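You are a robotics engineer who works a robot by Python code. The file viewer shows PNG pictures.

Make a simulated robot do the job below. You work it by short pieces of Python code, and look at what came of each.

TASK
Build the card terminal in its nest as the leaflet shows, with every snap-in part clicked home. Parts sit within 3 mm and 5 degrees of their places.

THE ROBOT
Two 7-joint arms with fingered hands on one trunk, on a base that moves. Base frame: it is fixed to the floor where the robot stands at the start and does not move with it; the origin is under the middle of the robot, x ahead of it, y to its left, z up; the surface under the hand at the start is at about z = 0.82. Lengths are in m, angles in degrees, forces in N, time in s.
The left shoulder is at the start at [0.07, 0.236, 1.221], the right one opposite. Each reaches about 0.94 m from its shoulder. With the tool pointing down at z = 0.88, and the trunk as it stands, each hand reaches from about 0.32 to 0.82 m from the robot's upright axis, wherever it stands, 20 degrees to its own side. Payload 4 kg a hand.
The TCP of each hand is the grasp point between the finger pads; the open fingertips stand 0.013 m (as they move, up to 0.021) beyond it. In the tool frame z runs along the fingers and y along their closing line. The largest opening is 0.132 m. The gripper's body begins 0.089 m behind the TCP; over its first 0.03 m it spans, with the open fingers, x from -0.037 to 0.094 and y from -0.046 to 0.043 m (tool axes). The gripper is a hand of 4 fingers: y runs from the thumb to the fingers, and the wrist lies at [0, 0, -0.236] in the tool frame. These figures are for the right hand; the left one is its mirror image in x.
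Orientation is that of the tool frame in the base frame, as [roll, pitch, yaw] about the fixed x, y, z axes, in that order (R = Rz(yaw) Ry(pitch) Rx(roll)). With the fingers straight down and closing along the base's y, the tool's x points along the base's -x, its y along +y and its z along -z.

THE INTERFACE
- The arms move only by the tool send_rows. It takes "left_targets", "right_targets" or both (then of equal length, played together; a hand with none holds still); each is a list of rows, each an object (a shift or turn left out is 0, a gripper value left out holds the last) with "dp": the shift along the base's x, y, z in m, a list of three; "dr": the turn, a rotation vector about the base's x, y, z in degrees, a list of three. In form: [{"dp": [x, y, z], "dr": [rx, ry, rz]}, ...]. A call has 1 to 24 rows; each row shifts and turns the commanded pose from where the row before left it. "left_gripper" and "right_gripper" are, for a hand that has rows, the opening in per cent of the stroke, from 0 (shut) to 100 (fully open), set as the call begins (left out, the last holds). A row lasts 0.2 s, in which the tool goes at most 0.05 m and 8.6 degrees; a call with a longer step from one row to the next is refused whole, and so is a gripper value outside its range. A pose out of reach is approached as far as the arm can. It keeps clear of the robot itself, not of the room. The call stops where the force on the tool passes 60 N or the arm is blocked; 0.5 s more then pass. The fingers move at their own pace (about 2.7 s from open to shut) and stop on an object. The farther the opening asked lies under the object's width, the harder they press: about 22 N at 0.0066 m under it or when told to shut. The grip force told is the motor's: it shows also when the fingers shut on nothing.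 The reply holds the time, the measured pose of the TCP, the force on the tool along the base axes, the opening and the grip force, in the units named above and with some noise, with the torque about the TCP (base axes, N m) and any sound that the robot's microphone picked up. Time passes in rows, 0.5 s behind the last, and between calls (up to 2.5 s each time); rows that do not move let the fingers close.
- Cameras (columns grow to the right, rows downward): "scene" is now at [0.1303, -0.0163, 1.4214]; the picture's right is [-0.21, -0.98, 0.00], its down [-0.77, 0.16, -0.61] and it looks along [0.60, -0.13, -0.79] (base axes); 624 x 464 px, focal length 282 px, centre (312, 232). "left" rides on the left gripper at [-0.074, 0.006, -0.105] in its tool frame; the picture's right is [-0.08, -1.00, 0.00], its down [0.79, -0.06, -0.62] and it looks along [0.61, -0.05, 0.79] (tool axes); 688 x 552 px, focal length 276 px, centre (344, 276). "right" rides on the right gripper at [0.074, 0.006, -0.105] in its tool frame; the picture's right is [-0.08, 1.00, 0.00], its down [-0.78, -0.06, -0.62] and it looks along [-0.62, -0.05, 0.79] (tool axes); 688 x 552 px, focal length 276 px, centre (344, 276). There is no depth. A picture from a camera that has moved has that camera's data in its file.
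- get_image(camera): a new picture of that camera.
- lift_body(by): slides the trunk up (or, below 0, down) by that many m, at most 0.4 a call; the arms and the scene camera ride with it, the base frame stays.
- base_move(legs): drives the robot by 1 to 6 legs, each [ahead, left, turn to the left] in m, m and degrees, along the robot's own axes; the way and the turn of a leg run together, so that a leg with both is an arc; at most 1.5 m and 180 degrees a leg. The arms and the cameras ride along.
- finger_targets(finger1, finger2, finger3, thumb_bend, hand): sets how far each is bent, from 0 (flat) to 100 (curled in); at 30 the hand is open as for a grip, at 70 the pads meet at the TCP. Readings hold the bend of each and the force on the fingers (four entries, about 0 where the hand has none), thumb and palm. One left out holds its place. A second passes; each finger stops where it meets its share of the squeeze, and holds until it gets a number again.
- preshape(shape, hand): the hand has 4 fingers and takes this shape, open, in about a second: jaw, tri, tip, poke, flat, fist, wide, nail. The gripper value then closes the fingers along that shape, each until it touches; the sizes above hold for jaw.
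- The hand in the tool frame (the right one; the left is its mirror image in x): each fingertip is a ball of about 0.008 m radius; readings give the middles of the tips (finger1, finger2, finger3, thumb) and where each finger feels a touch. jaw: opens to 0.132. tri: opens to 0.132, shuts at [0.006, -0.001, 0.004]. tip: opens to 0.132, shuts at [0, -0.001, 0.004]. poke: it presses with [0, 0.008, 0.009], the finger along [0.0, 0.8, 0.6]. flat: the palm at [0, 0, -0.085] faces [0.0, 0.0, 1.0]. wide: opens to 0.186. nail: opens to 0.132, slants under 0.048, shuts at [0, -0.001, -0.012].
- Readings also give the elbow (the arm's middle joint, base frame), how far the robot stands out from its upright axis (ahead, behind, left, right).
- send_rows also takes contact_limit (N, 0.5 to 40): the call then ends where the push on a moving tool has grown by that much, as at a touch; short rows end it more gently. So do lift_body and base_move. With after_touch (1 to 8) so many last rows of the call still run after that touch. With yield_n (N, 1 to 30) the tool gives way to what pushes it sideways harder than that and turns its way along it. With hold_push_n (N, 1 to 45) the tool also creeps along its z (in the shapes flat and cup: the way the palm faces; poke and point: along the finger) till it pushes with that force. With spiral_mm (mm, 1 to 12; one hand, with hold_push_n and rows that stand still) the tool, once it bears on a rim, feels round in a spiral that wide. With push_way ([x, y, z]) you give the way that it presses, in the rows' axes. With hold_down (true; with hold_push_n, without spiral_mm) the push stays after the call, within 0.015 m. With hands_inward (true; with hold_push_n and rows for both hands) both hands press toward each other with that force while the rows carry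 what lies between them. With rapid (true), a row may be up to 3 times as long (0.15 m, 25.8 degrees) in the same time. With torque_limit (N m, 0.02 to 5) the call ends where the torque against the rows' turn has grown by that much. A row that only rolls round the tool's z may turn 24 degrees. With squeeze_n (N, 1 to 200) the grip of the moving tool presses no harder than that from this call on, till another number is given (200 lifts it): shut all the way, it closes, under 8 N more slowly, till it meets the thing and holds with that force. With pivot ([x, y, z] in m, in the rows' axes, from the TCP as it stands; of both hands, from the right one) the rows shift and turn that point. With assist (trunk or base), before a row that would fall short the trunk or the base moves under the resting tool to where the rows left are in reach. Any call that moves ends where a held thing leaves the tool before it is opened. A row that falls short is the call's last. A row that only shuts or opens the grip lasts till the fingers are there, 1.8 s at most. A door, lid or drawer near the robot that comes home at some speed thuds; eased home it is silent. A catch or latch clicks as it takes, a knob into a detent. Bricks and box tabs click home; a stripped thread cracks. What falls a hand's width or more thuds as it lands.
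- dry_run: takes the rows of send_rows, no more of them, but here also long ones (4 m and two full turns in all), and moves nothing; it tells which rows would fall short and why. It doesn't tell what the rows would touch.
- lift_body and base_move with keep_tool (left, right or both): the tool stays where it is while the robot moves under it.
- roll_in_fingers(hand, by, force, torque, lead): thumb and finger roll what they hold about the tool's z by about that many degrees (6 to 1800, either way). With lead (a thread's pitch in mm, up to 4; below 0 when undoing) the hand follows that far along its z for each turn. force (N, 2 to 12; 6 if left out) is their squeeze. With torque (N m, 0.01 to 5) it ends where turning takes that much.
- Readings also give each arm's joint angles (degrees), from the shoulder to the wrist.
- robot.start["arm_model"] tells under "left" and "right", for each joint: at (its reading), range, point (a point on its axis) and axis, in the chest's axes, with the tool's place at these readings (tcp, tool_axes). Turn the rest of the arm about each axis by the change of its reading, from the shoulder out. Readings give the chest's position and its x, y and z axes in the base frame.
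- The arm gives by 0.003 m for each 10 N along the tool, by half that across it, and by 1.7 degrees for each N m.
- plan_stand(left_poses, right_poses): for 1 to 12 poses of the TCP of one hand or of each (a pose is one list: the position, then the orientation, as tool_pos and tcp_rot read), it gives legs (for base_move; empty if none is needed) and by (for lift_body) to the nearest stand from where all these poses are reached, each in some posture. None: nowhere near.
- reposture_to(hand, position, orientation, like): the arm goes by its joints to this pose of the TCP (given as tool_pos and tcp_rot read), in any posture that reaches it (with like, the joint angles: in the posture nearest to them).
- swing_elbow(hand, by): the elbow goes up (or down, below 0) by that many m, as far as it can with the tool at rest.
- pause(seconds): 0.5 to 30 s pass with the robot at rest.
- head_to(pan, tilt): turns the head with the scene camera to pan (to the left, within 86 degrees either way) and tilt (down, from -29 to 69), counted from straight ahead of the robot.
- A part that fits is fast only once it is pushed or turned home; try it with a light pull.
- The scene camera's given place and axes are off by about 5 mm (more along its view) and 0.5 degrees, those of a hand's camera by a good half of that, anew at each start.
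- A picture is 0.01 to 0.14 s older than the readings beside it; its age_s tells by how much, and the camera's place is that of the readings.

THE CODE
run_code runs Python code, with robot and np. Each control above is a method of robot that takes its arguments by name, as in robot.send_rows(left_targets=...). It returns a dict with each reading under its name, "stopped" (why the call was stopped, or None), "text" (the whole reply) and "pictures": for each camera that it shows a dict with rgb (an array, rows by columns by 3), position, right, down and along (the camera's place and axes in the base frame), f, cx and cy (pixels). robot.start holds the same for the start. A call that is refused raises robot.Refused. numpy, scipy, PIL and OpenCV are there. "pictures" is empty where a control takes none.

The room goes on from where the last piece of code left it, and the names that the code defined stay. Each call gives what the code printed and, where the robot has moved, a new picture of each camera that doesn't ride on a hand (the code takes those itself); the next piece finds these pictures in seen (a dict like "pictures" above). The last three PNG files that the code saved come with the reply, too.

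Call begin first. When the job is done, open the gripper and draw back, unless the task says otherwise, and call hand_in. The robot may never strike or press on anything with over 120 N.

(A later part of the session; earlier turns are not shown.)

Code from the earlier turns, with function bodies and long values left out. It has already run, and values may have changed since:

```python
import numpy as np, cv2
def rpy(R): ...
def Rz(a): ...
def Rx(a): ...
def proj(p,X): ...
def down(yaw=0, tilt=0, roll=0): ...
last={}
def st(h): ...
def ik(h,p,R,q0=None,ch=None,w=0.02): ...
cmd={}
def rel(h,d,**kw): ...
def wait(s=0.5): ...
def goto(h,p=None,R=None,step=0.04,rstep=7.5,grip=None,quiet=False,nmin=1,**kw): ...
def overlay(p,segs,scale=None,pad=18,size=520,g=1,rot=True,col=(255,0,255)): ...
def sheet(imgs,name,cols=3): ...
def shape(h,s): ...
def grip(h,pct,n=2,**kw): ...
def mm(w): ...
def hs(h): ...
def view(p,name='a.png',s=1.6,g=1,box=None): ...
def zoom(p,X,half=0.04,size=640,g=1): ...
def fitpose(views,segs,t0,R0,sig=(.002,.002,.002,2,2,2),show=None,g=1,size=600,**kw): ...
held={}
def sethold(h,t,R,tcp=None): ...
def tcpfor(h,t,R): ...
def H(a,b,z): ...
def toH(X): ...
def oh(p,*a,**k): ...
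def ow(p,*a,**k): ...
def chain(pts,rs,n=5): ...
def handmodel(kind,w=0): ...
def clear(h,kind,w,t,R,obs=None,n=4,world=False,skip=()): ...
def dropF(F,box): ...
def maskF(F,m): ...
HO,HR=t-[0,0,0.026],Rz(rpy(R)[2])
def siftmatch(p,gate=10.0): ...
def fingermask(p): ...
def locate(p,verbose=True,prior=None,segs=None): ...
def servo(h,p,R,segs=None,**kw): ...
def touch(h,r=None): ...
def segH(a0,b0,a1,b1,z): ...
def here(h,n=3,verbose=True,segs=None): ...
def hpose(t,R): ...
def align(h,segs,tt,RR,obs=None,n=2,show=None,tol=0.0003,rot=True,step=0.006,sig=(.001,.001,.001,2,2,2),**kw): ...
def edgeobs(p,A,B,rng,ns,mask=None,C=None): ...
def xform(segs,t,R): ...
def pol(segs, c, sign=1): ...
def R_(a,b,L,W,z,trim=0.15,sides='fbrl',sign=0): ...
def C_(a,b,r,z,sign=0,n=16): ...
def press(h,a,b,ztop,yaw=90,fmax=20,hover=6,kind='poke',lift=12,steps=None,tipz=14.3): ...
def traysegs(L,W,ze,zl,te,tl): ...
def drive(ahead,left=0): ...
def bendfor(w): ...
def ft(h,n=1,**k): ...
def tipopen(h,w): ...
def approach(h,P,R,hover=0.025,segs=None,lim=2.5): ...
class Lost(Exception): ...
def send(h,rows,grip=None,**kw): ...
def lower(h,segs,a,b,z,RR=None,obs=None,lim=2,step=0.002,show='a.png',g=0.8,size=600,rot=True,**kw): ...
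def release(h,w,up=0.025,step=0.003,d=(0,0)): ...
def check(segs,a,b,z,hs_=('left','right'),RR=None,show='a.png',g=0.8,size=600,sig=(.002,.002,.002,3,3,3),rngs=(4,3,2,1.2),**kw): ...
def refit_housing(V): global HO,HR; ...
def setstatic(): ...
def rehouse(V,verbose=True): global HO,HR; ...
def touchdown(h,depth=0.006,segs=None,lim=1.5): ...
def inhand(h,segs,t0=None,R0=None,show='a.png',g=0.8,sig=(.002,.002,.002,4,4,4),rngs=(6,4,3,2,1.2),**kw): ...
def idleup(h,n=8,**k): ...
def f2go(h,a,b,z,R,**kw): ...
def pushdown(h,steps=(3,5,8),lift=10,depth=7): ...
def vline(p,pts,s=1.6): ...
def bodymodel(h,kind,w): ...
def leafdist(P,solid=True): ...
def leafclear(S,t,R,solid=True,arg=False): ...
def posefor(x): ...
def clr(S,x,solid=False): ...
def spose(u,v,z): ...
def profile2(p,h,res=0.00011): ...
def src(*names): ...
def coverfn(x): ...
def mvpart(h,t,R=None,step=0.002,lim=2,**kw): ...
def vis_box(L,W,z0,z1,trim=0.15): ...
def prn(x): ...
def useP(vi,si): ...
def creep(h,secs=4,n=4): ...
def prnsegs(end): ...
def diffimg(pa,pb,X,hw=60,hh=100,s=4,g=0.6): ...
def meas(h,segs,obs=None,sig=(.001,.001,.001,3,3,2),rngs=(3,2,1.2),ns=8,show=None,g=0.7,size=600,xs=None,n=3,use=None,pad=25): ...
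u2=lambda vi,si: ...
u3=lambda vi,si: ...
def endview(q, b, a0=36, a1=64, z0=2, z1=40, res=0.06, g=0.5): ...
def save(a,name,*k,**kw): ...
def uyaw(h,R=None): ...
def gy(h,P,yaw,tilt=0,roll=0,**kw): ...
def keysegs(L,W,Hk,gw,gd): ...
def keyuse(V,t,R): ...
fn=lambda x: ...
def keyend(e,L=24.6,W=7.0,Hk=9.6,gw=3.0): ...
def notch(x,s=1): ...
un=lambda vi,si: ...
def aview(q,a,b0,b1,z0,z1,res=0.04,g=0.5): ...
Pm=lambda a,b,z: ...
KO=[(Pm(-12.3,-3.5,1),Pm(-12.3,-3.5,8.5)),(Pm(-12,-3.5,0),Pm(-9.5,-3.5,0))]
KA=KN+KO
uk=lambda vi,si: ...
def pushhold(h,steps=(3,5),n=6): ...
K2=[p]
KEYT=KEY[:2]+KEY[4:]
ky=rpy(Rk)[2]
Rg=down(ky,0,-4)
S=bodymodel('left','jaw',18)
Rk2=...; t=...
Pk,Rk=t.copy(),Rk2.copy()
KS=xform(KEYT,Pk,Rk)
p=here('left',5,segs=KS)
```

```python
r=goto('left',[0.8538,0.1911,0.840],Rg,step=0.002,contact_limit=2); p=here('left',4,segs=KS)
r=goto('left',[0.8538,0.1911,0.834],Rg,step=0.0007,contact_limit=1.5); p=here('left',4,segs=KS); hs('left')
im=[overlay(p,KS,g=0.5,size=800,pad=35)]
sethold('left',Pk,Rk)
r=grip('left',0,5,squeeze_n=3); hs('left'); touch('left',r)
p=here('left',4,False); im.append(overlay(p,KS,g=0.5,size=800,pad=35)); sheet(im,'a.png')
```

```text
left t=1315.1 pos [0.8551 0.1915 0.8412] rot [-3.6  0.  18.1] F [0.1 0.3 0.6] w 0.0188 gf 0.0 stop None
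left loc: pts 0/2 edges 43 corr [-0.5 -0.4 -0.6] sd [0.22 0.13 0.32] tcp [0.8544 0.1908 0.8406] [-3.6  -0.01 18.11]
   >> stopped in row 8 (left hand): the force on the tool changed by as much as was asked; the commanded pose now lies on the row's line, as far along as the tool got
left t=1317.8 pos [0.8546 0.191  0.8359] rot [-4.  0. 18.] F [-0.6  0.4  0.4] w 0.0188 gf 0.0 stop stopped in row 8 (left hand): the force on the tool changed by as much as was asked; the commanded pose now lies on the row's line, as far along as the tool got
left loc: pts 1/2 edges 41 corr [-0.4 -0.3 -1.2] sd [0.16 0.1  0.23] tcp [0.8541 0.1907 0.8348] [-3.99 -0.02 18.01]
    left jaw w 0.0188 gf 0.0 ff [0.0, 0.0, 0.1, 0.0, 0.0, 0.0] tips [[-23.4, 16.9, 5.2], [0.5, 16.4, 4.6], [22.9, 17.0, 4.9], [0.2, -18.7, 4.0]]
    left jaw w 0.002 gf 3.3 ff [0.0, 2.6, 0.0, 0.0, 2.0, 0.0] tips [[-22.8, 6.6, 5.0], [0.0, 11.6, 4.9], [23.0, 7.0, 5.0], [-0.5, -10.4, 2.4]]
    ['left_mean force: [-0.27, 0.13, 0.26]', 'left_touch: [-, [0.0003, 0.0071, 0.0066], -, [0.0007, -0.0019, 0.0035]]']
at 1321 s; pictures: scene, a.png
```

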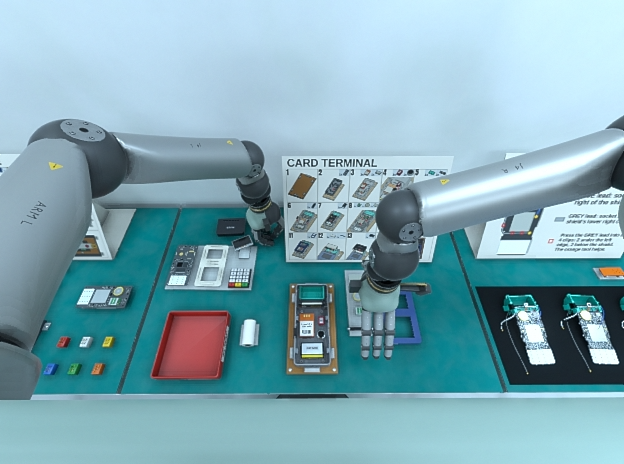

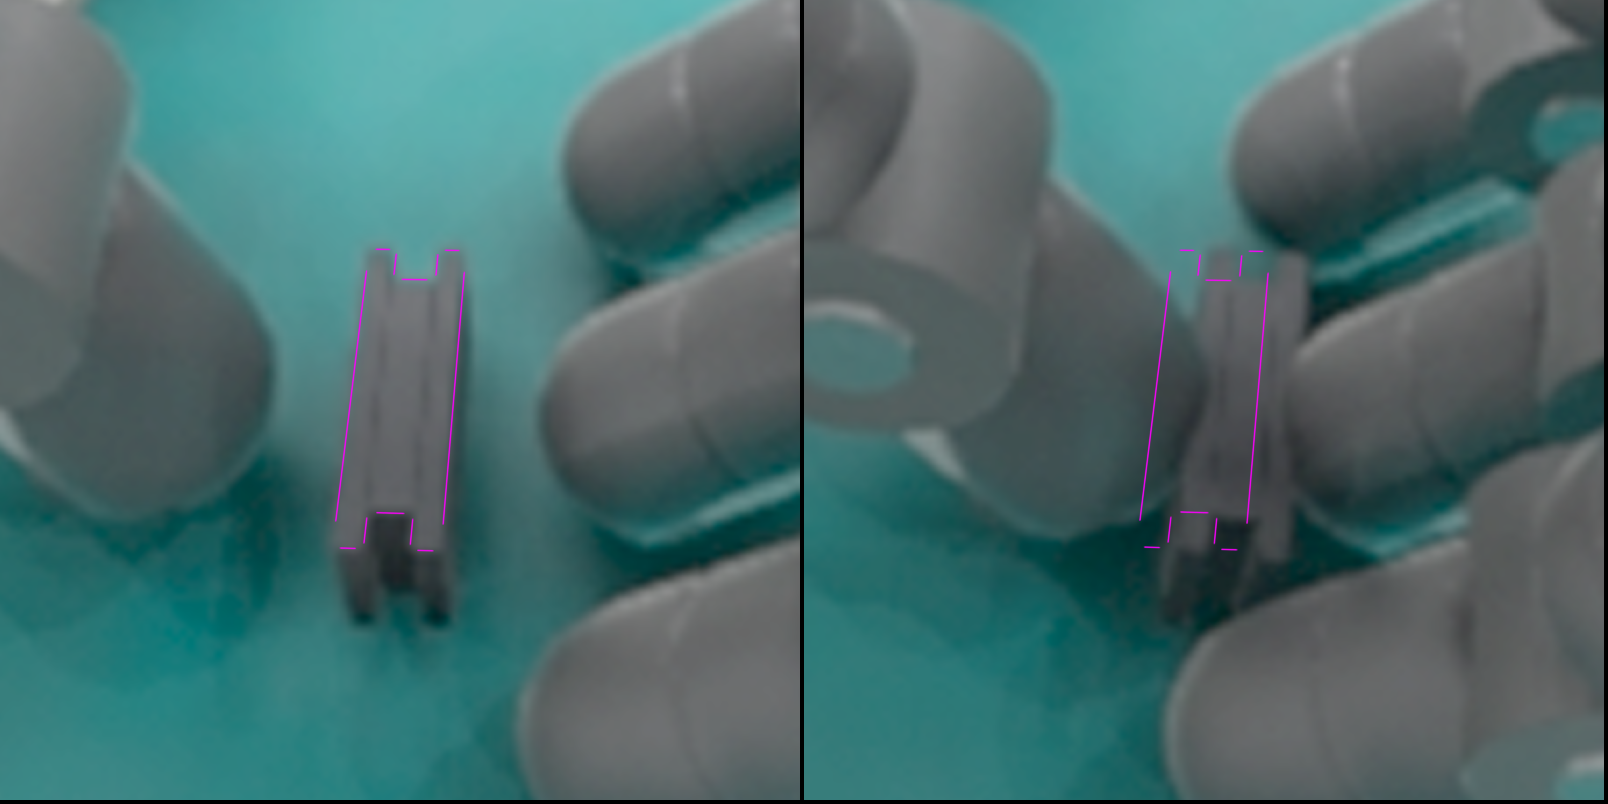

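```python
S=bodymodel('left','jaw',7)
print([round(leafclear(S,[u,0.198,0.840],Rg,solid=False),1) for u in np.arange(0.85,0.68,-0.02)])
r=rel('left',[0,0.001,0.003],step=0.001,quiet=True); r=wait(1); hs('left'); touch('left',r)
sethold('left',Pk+[-0.0004,0.0012,0.003],Rk@Rx(-10))
KN=KEYT+keyend(1,Hk=10.4)
V,t,Rk2=meas('left',KN,ns=3,sig=(.001,.001,.0007,5,3,3),n=5,show='a.png',g=0.5,size=800)
```

```text
[np.float64(14.6), np.float64(18.4), np.float64(9.6), np.float64(3.0), np.float64(9.7), np.float64(24.3), np.float64(40.0), np.float64(55.5), np.float64(71.1)]
    left jaw w 0.0016 gf 3.6 ff [0.0, 2.1, 0.0, 0.1, 2.1, 0.1] tips [[-22.8, 6.6, 5.0], [0.7, 11.6, 5.9], [23.0, 7.0, 5.0], [-0.5, -10.4, 2.4]]
    ['left_mean force: [0.06, 0.07, -0.07]', 'left_touch: [-, [0.0006, 0.005, 0.0057], -, [0.0003, -0.0017, 0.0053]]']
   part H [264.02 122.07  -6.32] rpy [-11.34   1.34  18.29] | slip [ 0.05  0.19 -0.16] [-1.7  0.8 -0.1] | tcp [265.4 122.6   8.7] ff [0.0, 2.2, 0.0, 0.0, 2.1, 0.0]
at 1323 s; pictures: scene, a.png
```

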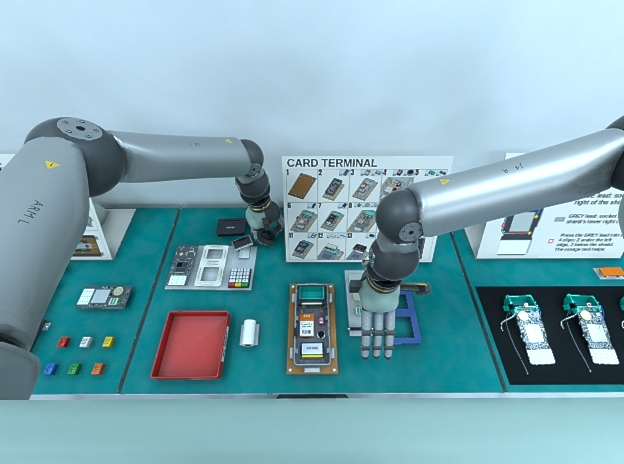

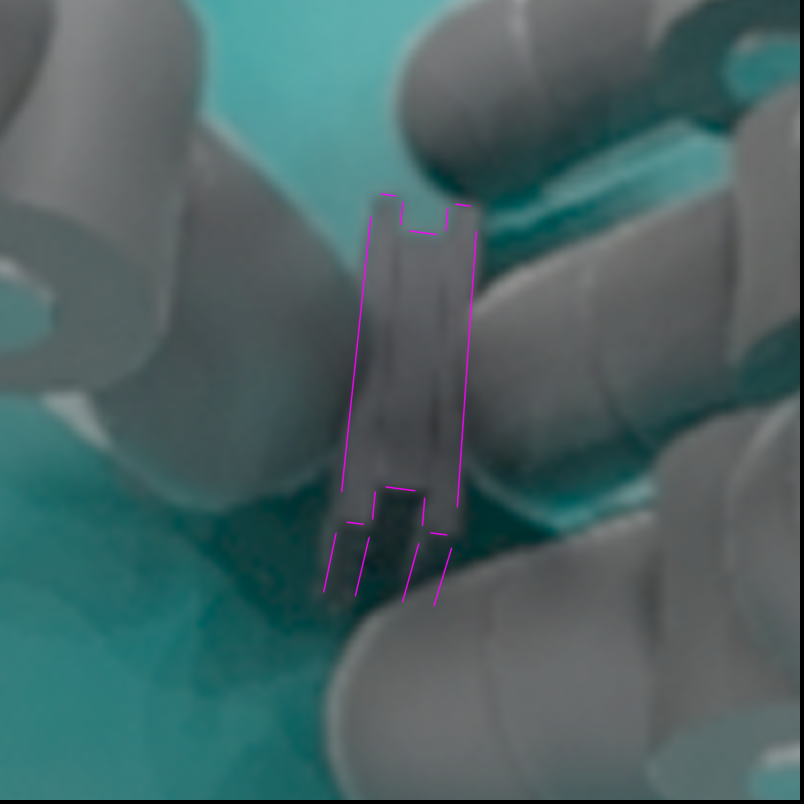

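```python
R0_=down(0,0,-4)
way=[([0.845,0.200,0.839],R0_),([0.80,0.203,0.839],R0_),([0.775,0.202,0.839],R0_),([0.745,0.192,0.839],R0_),([0.68,0.190,0.839],R0_)]
print([round(leafclear(S,P,R,solid=False),1) for P,R in way],[round(leafclear(S,[u,0.203,0.839],R0_,solid=False),1) for u in (0.83,0.82,0.81,0.79)])
for P,R in way:
    r=goto('left',P,R,step=0.005,rstep=3,contact_limit=2.5,quiet=True); p=here('left',2,False); print(r['ok'],cmd['left'][0],last['left_finger forces'])
    if not r['ok']: break
V,t,Rk2=meas('left',KN,ns=3,sig=(.001,.001,.0007,5,3,3),n=5,show='a.png',g=0.5,size=800); touch('left',wait(0.5))
```

```text
[np.float64(19.9), np.float64(5.8), np.float64(16.2), np.float64(31.8), np.float64(74.4)] [np.float64(15.8), np.float64(10.0), np.float64(6.3), np.float64(8.2)]
True [0.845  0.1999 0.8392] [0.1, 2.1, 0.0, 0.0, 2.1, 0.1]
True [0.8001 0.2039 0.8392] [0.1, 2.2, 0.0, 0.0, 2.1, 0.0]
True [0.7758 0.2022 0.8392] [0.0, 2.0, 0.0, 0.0, 2.2, 0.0]
True [0.7436 0.1927 0.8399] [0.0, 2.1, 0.1, 0.0, 2.1, 0.0]
True [0.681  0.1898 0.8383] [0.0, 2.1, 0.0, 0.0, 2.2, 0.1]
   part H [ 91.25 120.03  -5.52] rpy [-14.51   0.43  -0.47] | slip [ 0.15 -0.66  0.05] [-3.4 -0.9 -0.7] | tcp [ 92.5 120.7   9.5] ff [0.0, 2.0, 0.1, 0.0, 2.1, 0.0]
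    ['left_mean force: [-0.17, -0.03, -0.23]', 'left_touch: [-, [-0.0006, 0.0052, 0.0047], -, [-0.0001, -0.0015, 0.0042]]']
at 1337 s; pictures: scene, a.png
```

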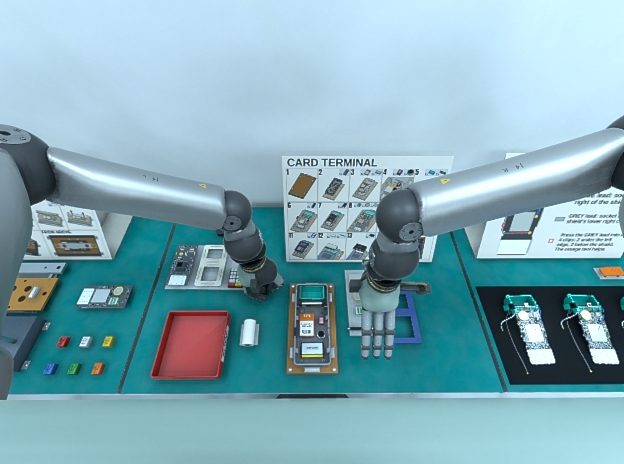

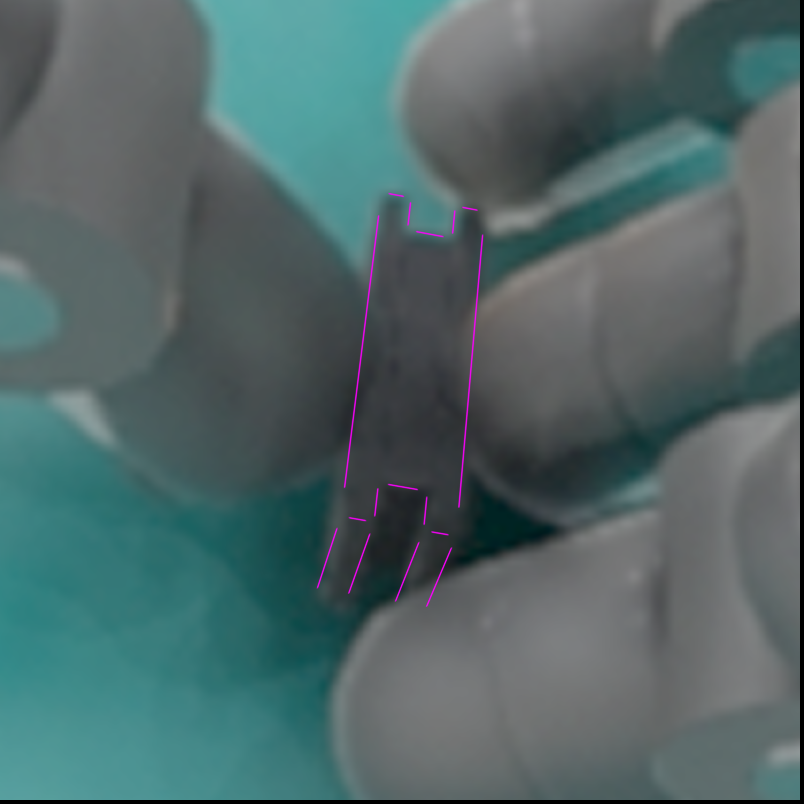

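```python
r=goto('left',[0.685,0.178,0.840],down(45,0,0),step=0.006,rstep=5,quiet=True)
r=goto('left',[0.690,0.172,0.840],down(90,0,4),step=0.006,rstep=5,quiet=True); hs('left')
p=here('left',3)
p=touchdown('left',0.007,lim=1.3); hs('left')
r=grip('left',mm(16),4)
r=rel('left',[0,0,0.025],step=0.004,contact_limit=3,quiet=True)
tipopen('left',17); p=here('left',5)
t,Rk=fitpose([p],KEYT,np.array([0.690,0.172,0.8201]),Rz(90),sig=(.002,.002,0,0,0,2),ns=3,rngs=(4,3,2,1.2),show='a.png',g=0.5,size=800)
```

```text
left jaw w 0.0015 gf 3.4 ff [0.1, 2.0, 0.0, 0.1, 2.1, 0.1] tips [[-22.8, 6.6, 5.0], [0.7, 11.6, 5.9], [23.0, 7.0, 5.0], [-0.5, -10.4, 2.4]]
left loc: pts 3/4 edges 52 corr [-0.3  0.1  0.6] sd [0.14 0.21 0.16] tcp [0.6901 0.1718 0.8388] [ 3.99  0.01 89.98]
   >> stopped in row 9 (left hand): the force on the tool changed by as much as was asked; the commanded pose now lies on the row's line, as far along as the tool got
stopped
    ['left_touch: [-, [0.0001, 0.0062, 0.0049], -, [-0.0005, -0.0055, 0.0093]]']
   tcp above bench 15.3
    left jaw w 0.0015 gf 2.9 ff [0.0, 2.2, 0.0, 0.0, 3.6, 0.0] tips [[-22.8, 6.6, 5.0], [0.7, 11.6, 5.9], [23.0, 7.0, 5.0], [-0.5, -10.4, 2.4]]
left loc: pts 12/14 edges 43 corr [ 0.4 -0.2  1.3] sd [0.13 0.14 0.11] tcp [0.6895 0.1734 0.8604] [ 3.91  0.01 89.92]
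pose [0.6892 0.1747 0.8201] [ 0.    0.   90.78] moved [-0.82  2.66  0.  ] [0.   0.   0.78]
at 1356 s; pictures: scene, a.png
```

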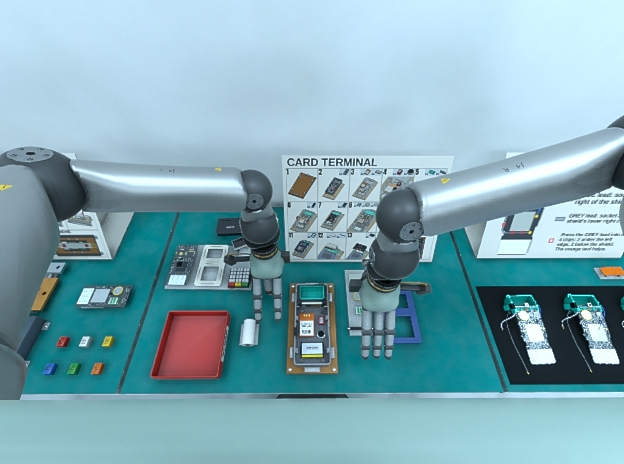

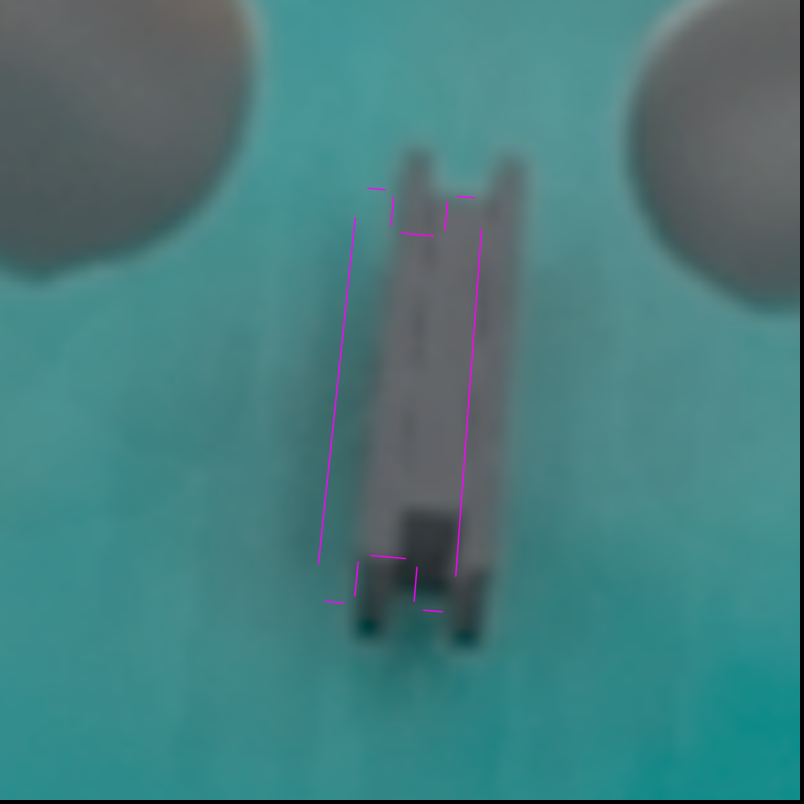

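```python
code='''
def escore(p,segs):
    if 'gm' not in p:
        f=cv2.GaussianBlur(p['rgb'].astype(np.float32),(0,0),0.7); p['gm']=(cv2.Sobel(f,cv2.CV_32F,1,0)/8,cv2.Sobel(f,cv2.CV_32F,0,1)/8)
    A=np.array([s[0] for s in segs]);B=np.array([s[1] for s in segs]); tt=np.linspace(.1,.9,5)
    a,b=proj(p,A),proj(p,B); d=b-a; Ln=np.linalg.norm(d,axis=1); n=np.stack([-d[:,1],d[:,0]],1)/Ln[:,None]
    uv=(a[:,None]+d[:,None]*tt[None,:,None]-0.5).astype(np.float32)
    g=cv2.remap(p['gm'][0],uv[...,0],uv[...,1],cv2.INTER_LINEAR)*n[:,None,0,None]+cv2.remap(p['gm'][1],uv[...,0],uv[...,1],cv2.INTER_LINEAR)*n[:,None,1,None]
    return float((np.sqrt(np.linalg.norm(g.mean(1),axis=1))*np.sqrt(Ln)).sum())
def coarse(V,segs,t0,R0,r=0.004,dr=0.0005,yaws=(0,),zs=(0,)):
    best=(-1,); g=np.arange(-r,r+1e-9,dr)
    for y in yaws:
        for z in zs:
            S=np.array([s[:2] for s in xform(segs,np.array(t0)+[0,0,z],Rz(y)@R0)])
            for du in g:
                for dv in g:
                    sc=sum(escore(p,S+[du,dv,0]) for p in V)
                    if sc>best[0]: best=(sc,np.array(t0)+[du,dv,z],Rz(y)@R0)
    return best[1],best[2]
'''
open('lib24.py','w').write(code); exec(code)
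t,Rk=coarse([p],KEYT,[0.688,0.172,0.8201],Rz(90),yaws=(-3,0,3))
Pk,Rk=fitpose([p],KEYT,t,Rk,sig=(.001,.001,0,0,0,2),ns=3,rngs=(2,1.2),show='a.png',g=0.5,size=700)
KS=xform(KEYT,Pk,Rk); Rg=down(rpy(Rk)[2],0,2.5)
p,ok=approach('left',[Pk[0],Pk[1],0.8385],Rg,hover=0.018,segs=KS)
p=touchdown('left',0.006,segs=KS,lim=1.5); hs('left')
save(overlay(p,KS,g=0.45,size=800,pad=35),'b.png')
```

```text
pose [0.6871 0.1719 0.8201] [ 0.    0.   90.37] moved [ 0.1  -0.12  0.  ] [0.   0.   0.37]
left loc: pts 7/16 edges 77 corr [-0.4  1.3  0.3] sd [0.08 0.11 0.12] tcp [0.6871 0.1719 0.8561] [ 2.22  0.   90.51]
approach ok True err [ 0.38 -0.06  0.25] sd [0.08 0.17 0.2 ]
    left tip w 0.0168 gf 0.2 ff [0.1, 0.0, 0.1, 0.0, 0.0, 0.0] tips [[-22.9, 102.9, -11.8], [0.3, 16.1, 5.4], [22.1, 100.5, -9.7], [0.5, -17.8, 4.0]]
   >> stopped in row 6 (left hand): the force on the tool changed by as much as was asked; the commanded pose now lies on the row's line, as far along as the tool got
stopped
    []
   tcp above bench 17.4
    left tip w 0.0168 gf 0.0 ff [0.1, 0.0, 0.2, 0.0, 0.1, 0.1] tips [[-22.9, 102.9, -11.8], [0.3, 16.1, 5.4], [22.1, 100.5, -9.7], [0.5, -17.8, 4.0]]
at 1363 s; pictures: scene, a.png, b.png
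```

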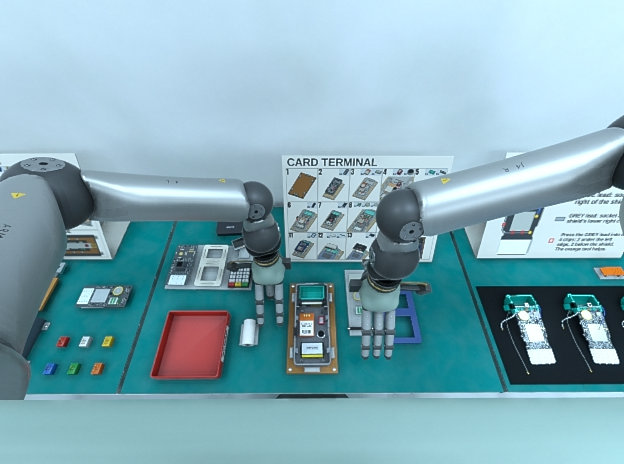

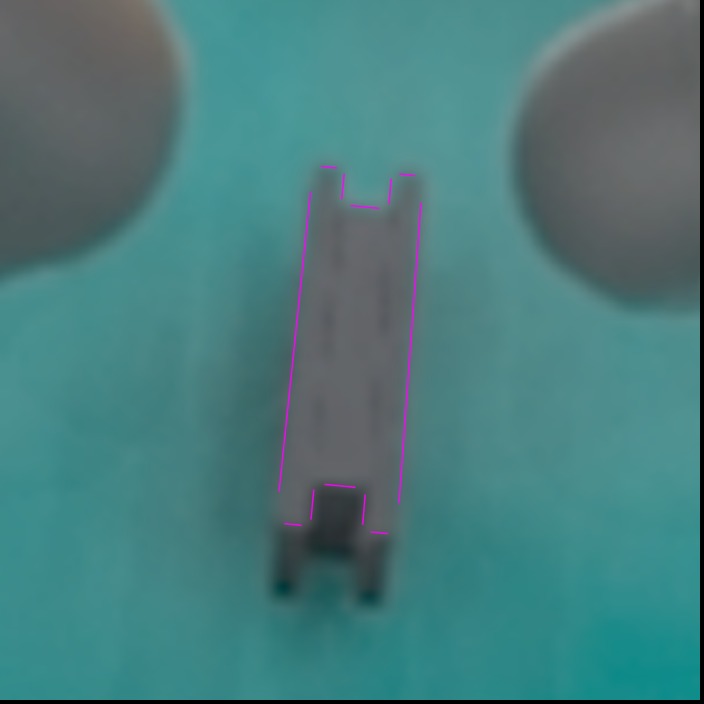

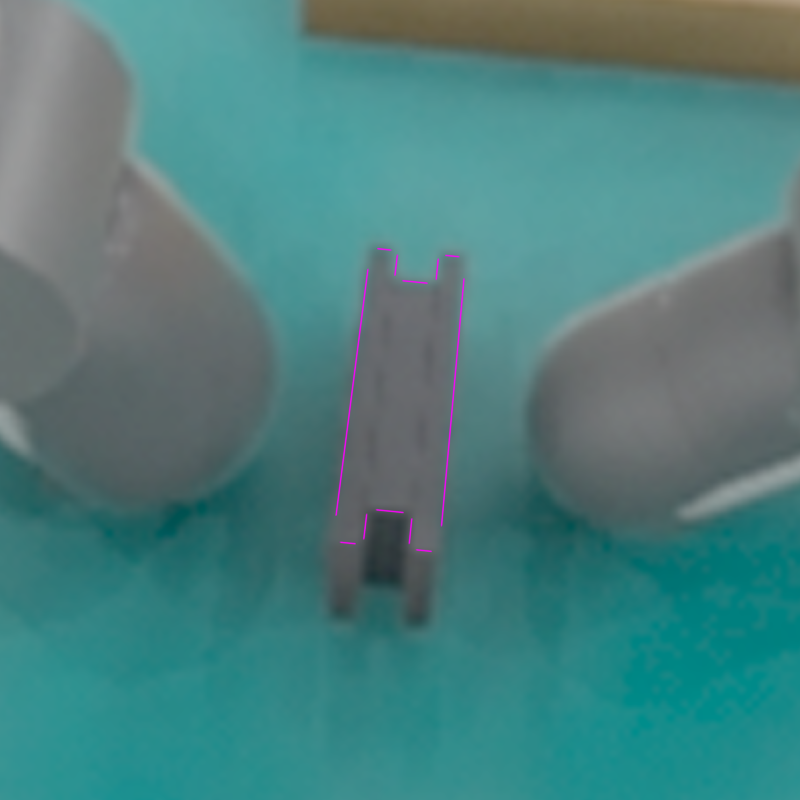

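```python
r=rel('left',[0,0,-0.0016],step=0.0005,contact_limit=2,quiet=True); p=here('left',4,segs=KS); touch('left',wait(0.5))
sethold('left',Pk,Rk)
r=grip('left',0,5,squeeze_n=5); hs('left'); touch('left',r)
r=rel('left',[0,0,0.004],step=0.001,quiet=True); idleup('left'); hs('left')
KN=KEYT+keyend(1,Hk=10.4)
V,t,Rk2=meas('left',KN,ns=3,sig=(.001,.001,.0007,4,3,3),n=5); print(held['left'][0]*1e3); pa=V[0]
r=wait(3); touch('left',r)
V,t,Rk2=meas('left',KN,ns=3,sig=(.001,.001,.0007,4,3,3),n=5); print(held['left'][0]*1e3)
sheet([overlay(V[0],xform(KN,t,Rk2),g=0.45,size=800,pad=20),diffimg(pa,V[0],t+[0,0,0.008],50,50,8)[1]],'a.png')
```

```text
>> stopped in row 3 (left hand): the force on the tool changed by as much as was asked; the commanded pose now lies on the row's line, as far along as the tool got
left loc: pts 2/3 edges 62 corr [0.4 2.2 0. ] sd [0.08 0.18 0.18] tcp [0.6878 0.1729 0.8367] [ 3.01 -0.09 90.48]
    ['left_mean force: [-0.03, -0.17, 0.12]']
    left tip w 0.0004 gf 4.6 ff [0.1, 5.7, 0.0, 0.0, 5.8, 0.0] tips [[-22.8, 86.9, -0.5], [-0.1, 8.6, 5.9], [22.4, 85.5, -0.2], [-0.3, -11.9, 4.4]]
    ['left_mean force: [-0.15, 0.13, 0.36]', 'left_touch: [-, [0.0003, 0.0032, 0.0062], -, [-0.0003, -0.0037, 0.0038]]']
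   idle z [-0.0056  0.0019] calls 8
    left fingers w 0.0949 gf 5.3 ff [0.1, 5.3, 0.0, 0.0, 5.3, 0.1] tips [[-23.6, 94.6, -5.6], [-0.1, 8.6, 5.9], [22.4, 84.6, 1.9], [-0.3, -11.9, 4.4]]
   part H [ 98.95 102.35  -5.81] rpy [-1.49  0.62 90.37] | slip [1.   0.13 0.43] [-0.4 -1.4 -0.1] | tcp [ 98.6 103.3  10.4] ff [0.0, 5.3, 0.0, 0.1, 5.3, 0.0]
[ 0.8905 -1.1789 16.1698]
    ['left_mean force: [0.04, -0.12, -0.01]', 'left_touch: [-, [0.0002, 0.003, 0.0041], -, [0.0006, -0.0038, 0.0036]]']
   part H [ 99.03 102.53  -5.57] rpy [-1.93  0.46 90.43] | slip [0.07 0.22 0.27] [ 0.2 -0.4  0.1] | tcp [ 98.6 103.2  10.4] ff [0.0, 5.3, 0.0, 0.0, 5.2, 0.0]
[ 0.6679 -1.2332 15.8936]
at 1380 s; pictures: scene, a.png
```

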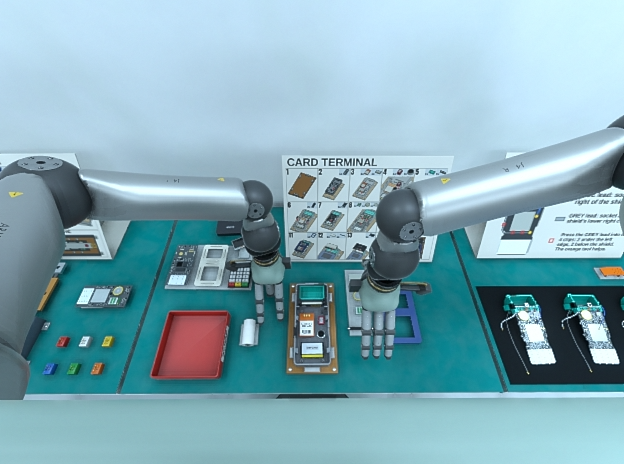

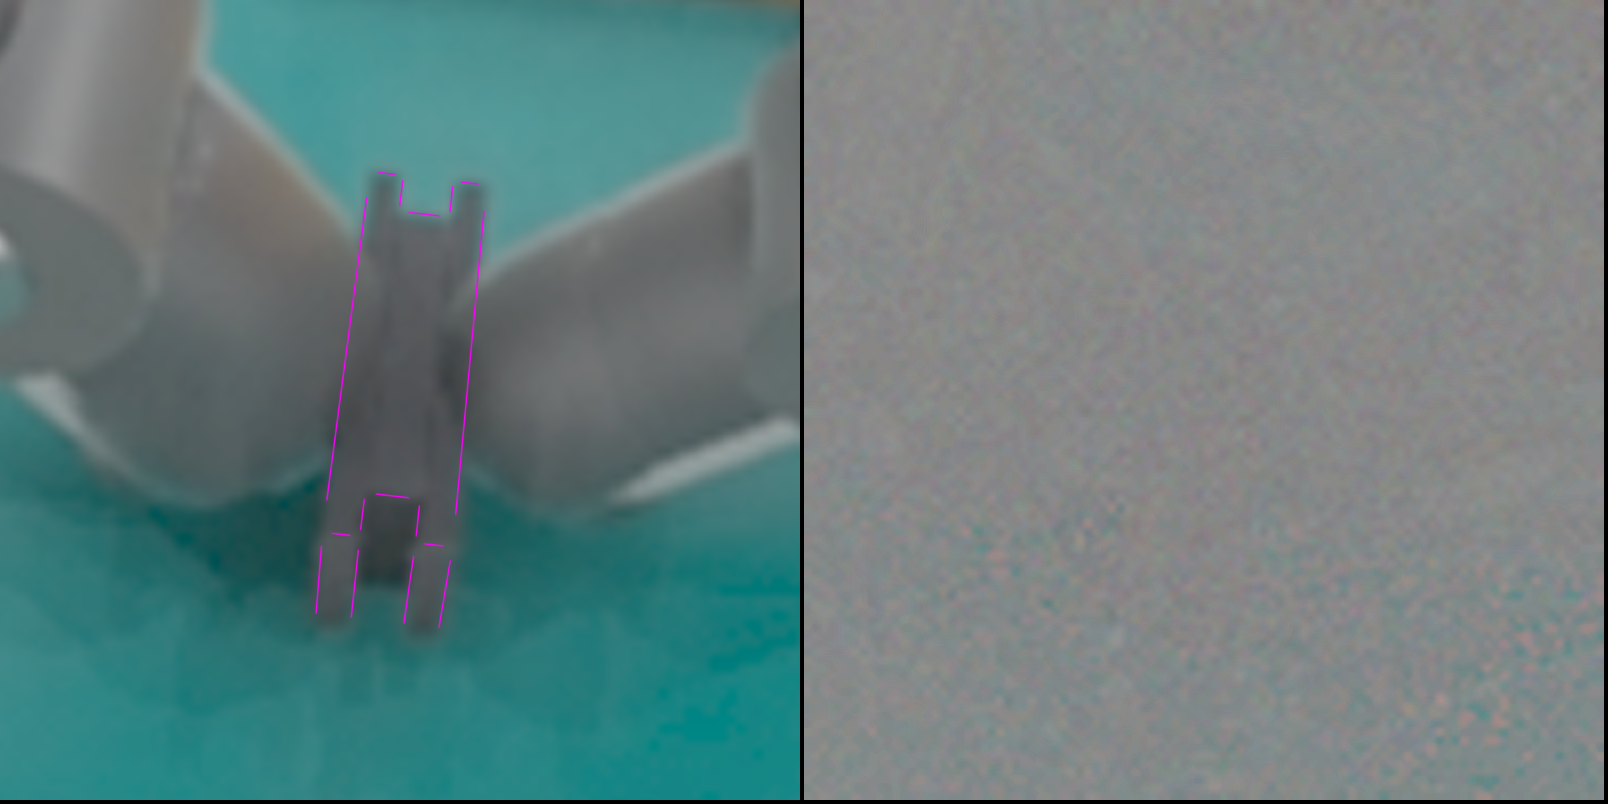

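```python
print(last['left_bend'])
r=send('left',[{'dp':[0,0,0]}]*2,squeeze_n=7); hs('left')
for i in range(4):
    ft('left',finger1=0,finger3=0)
    if max(last['left_fingertips'][0][2],last['left_fingertips'][2][2])<-0.0095: break
V,t,Rk2=meas('left',KN,ns=3,sig=(.001,.001,.0007,4,3,3),n=5); print(held['left'][0]*1e3)
```

```text
[7.0, 69.0, 18.0, 69.0]
    left fingers w 0.1006 gf 5.1 ff [0.0, 5.3, 0.1, 0.0, 5.3, 0.0] tips [[-22.9, 100.1, -10.5], [-0.1, 8.6, 5.9], [23.4, 88.2, 0.2], [-0.3, -11.9, 4.4]]
   bend [8.0, 69.0, 12.0, 69.0]
    left fingers w 0.0946 gf 5.1 ff [0.0, 5.3, 0.1, 0.0, 5.3, 0.0] tips [[-23.1, 95.0, -6.2], [-0.1, 8.6, 5.9], [22.6, 90.9, -3.1], [-0.3, -11.9, 4.4]]
   bend [7.0, 69.0, 10.0, 69.0]
    left fingers w 0.0958 gf 5.2 ff [0.0, 5.4, 0.0, 0.0, 5.3, 0.0] tips [[-22.8, 96.0, -7.1], [-0.1, 8.6, 5.9], [22.7, 92.9, -4.9], [-0.3, -11.9, 4.4]]
   bend [2.0, 69.0, 6.0, 69.0]
    left fingers w 0.1026 gf 5.5 ff [0.1, 5.3, 0.0, 0.0, 5.4, 0.0] tips [[-23.6, 101.9, -12.9], [-0.1, 8.6, 5.9], [22.9, 97.0, -7.4], [-0.3, -11.9, 4.4]]
   bend [0.0, 69.0, 6.0, 69.0]
    left fingers w 0.1026 gf 5.2 ff [0.0, 5.2, 0.0, 0.1, 5.4, 0.1] tips [[-23.2, 103.0, -12.1], [-0.1, 8.6, 5.9], [22.9, 97.0, -7.4], [-0.3, -11.9, 4.4]]
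   part H [ 99.04 102.65  -5.1 ] rpy [-2.02  0.09 90.42] | slip [-0.01  0.21  0.28] [ 0.3  0.1 -0. ] | tcp [ 98.6 103.1  10.6] ff [0.0, 5.4, 0.0, 0.1, 5.3, 0.0]
[ 0.4575 -1.2095 15.6148]
at 1385 s; pictures: scene
```

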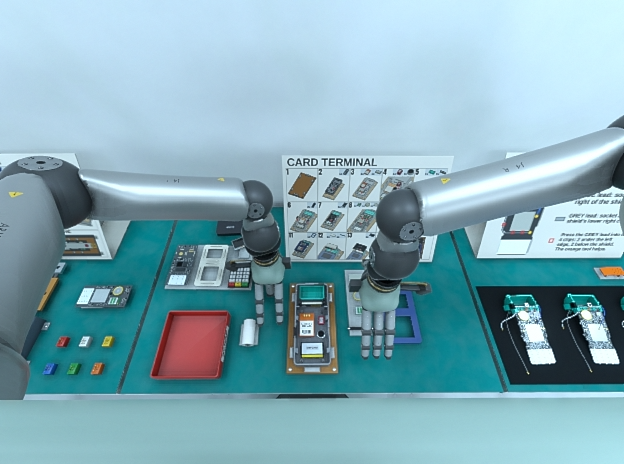

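```python
r=goto('right',H(-55,-165,58),down(90),step=0.03)
r=rel('left',[0,0,0.04],step=0.008,quiet=True)
r=gy('left',H(-20,-30,52),0,0,4.5,step=0.012); hs('left')
r=mvpart('left',H(-24.9,-40.6,32),HR,step=0.005,lim=3)
V=[here('left',5),here('right',5)]; rehouse(V)
KO=[(Pm(-12.3,-3.5,1),Pm(-12.3,-3.5,9)),(Pm(-12,-3.5,0),Pm(-9.5,-3.5,0))]
KA=KN+KO; uk=lambda vi,si: (si<len(KN)) if vi==0 else si>=len(KN)
V,t,Rk2=meas('left',KA,'right',ns=3,sig=(.0007,.0007,.0007,2,1.5,2),n=5,use=uk)
NR=[(H(a,-41.8,16.5),H(a,-41.8,24.5)) for a in (-35.1,-14.7)]
sheet([overlay(V[0],xform(KN,t,Rk2),g=0.45,size=900,pad=25),overlay(V[1],xform(KO,t,Rk2)+NR,g=0.5,size=900,pad=15)],'a.png')
```

```text
right t=1386.0 pos [ 0.5309 -0.0965  0.8863] rot [ 0.   0.2 89.9] F [-0.   0.7 -0.6] w 0.1854 gf 0.0 stop None
   >> stopped in row 4 (left hand): the held thing left the tool; the commanded pose is now the measured one
Traceback (most recent call last):
  File "code170", line 3, in <module>
    r=gy('left',H(-20,-30,52),0,0,4.5,step=0.012); hs('left')
  File "code56", line 7, in send
    if r['stopped'] and 'left the tool' in r['stopped']: sync(h); raise Lost(r['stopped'])
                                                                  ^^^^^^^^^^^^^^^^^^^^^^^^
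Lost: stopped in row 4 (left hand): the held thing left the tool; the commanded pose is now the measured one
at 1389 s; pictures: scene
```

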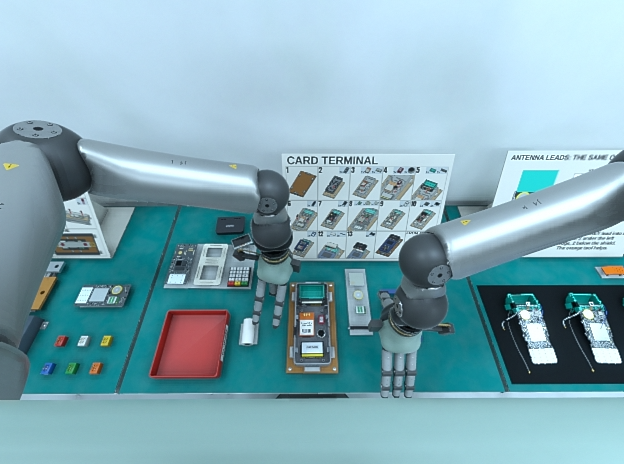

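```python
st('left'); hs('left'); print(last['text'][:900])
p=here('left',4); view(p,'a.png',1.5,0.7)
```

```text
left t=1388.9 pos [0.6675 0.1483 0.8803] rot [ 3.3 -0.5 74.9] F [-0.6  0.2 -0.2] w 0.1007 gf 0.0 stop stopped in row 4 (left hand): the held thing left the tool; the commanded pose is now the measured one
    left fingers w 0.1007 gf 0.0 ff [0.1, 0.0, 0.0, 0.0, 0.0, 0.0] tips [[-23.5, 102.8, -12.6], [0.1, 5.4, 3.8], [22.9, 97.0, -7.4], [-0.3, -9.6, 3.6]]
time: 1388.9
left_tool_pos: [0.6838, 0.0063, 0.8803]
left_tcp_rot: [176.7, 0.5, -117.1]
left_wrist_force: [-0.5, 0.3, -0.2]
left_wrist_torque: [0.0, 0.0, -0.02]
left_grip_width: 0.1007
left_gripper_force: 0.0
left_shape: fingers
left_bend: [0.0, 72.0, 6.0, 69.0]
left_finger forces: [0.1, 0.0, 0.0, 0.0, 0.0, 0.0]
left_fingertips: [[-0.0235, 0.1028, -0.0126], [0.0001, 0.0054, 0.0038], [0.0229, 0.097, -0.0074], [-0.0003, -0.0096, 0.0036]]
left_joint angles: [84.1, 21.5, -110.3, 106.0, -71.4, -8.7, -21.3]
left_elbow: [0.719, 0.2572, 1.2955]
right_tool_pos: [0.5006, -0.205, 0.8878]
right_tcp_rot: [179.9, -0.2, -102.1]
right_wrist_force: [-0.3, 0.0, 0.0]
right_wrist_torque: [-0.02, 0.0, 0.02]
right_grip_width: 0.1854
right_gripper_force: 0.1
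right_shape: wide
right_bend: [1.0, 3.0, 2.0, 0.0]
right_finger forces: [0.1, 0.0, 0.0, 0.0, 0.1, 0.1]
right_fingertips: [[0.0234, 0.1031, -0.0129], [-0.0
left loc: pts 159/185 edges 40 corr [ 0.6  0.9 -0.3] sd [0.12 0.12 0.14] tcp [0.668  0.1489 0.8803] [ 3.17 -0.56 74.89]
at 1389 s; pictures: scene, a.png
```

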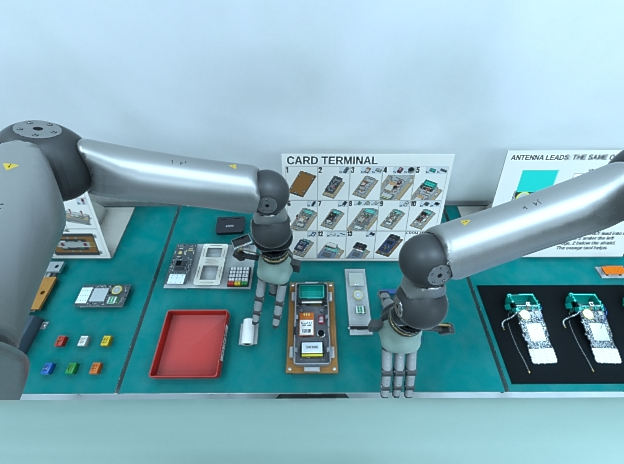

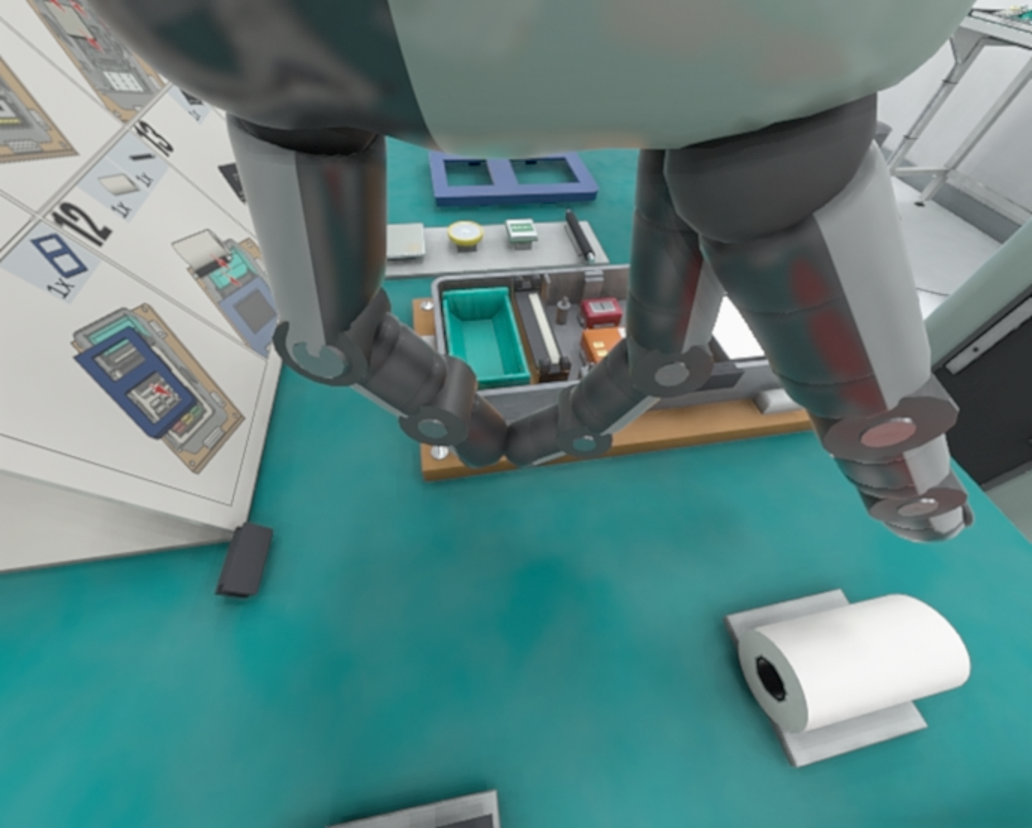

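```python
KV=[p]
grip('left',mm(60),4); shape('left','jaw'); shape('left','wide')
for P,yw in (([0.725,0.185,0.875],170),([0.735,0.20,0.88],130)):
    R=down(yw); S=bodymodel('left','jaw',132); print(leafclear(S,P,R,solid=False))
print(sorted([(round(leafclear(bodymodel('left','tip',132),[0.70,0.22,0.885],down(y)),1),y) for y in range(60,200,15)]))
r=gy('left',[0.70,0.215,0.885],90,step=0.02); KV.append(here('left',5))
r=gy('left',[0.715,0.21,0.885],150,step=0.02); KV.append(here('left',5))
sheet([ow(q,735,785,125,185,826.5,res=0.1,g=0.5,step=5) for q in KV]+[zoom(q,[0.76,0.155,0.823],0.025,600,0.5) for q in KV],'a.png',3)
```

```text
42.87194936876208
76.62473572359447
[(np.float64(38.7), 60), (np.float64(43.4), 195), (np.float64(53.3), 75), (np.float64(65.3), 180), (np.float64(71.3), 90), (np.float64(88.4), 165), (np.float64(90.7), 105), (np.float64(109.8), 120), (np.float64(109.9), 150), (np.float64(112.4), 135)]
left t=1394.9 pos [0.7    0.2154 0.8851] rot [-0.3  0.4 90. ] F [ 1.1  0.  -0.2] w 0.1843 gf 0.0 stop None
left loc: pts 57/63 edges 50 corr [-0.8  0.2  1.1] sd [0.16 0.21 0.19] tcp [0.6995 0.2167 0.885 ] [-0.27  0.39 90.01]
left t=1397.4 pos [0.7144 0.2088 0.8852] rot [  0.1  -0.3 149.9] F [-0.9 -0.2 -0.3] w 0.1843 gf 0.0 stop None
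left loc: pts 89/109 edges 27 corr [ 0.8 -0.3 -0.7] sd [0.11 0.12 0.1 ] tcp [0.7152 0.209  0.8848] [  0.1   -0.34 149.82]
at 1398 s; pictures: scene, a.png
```

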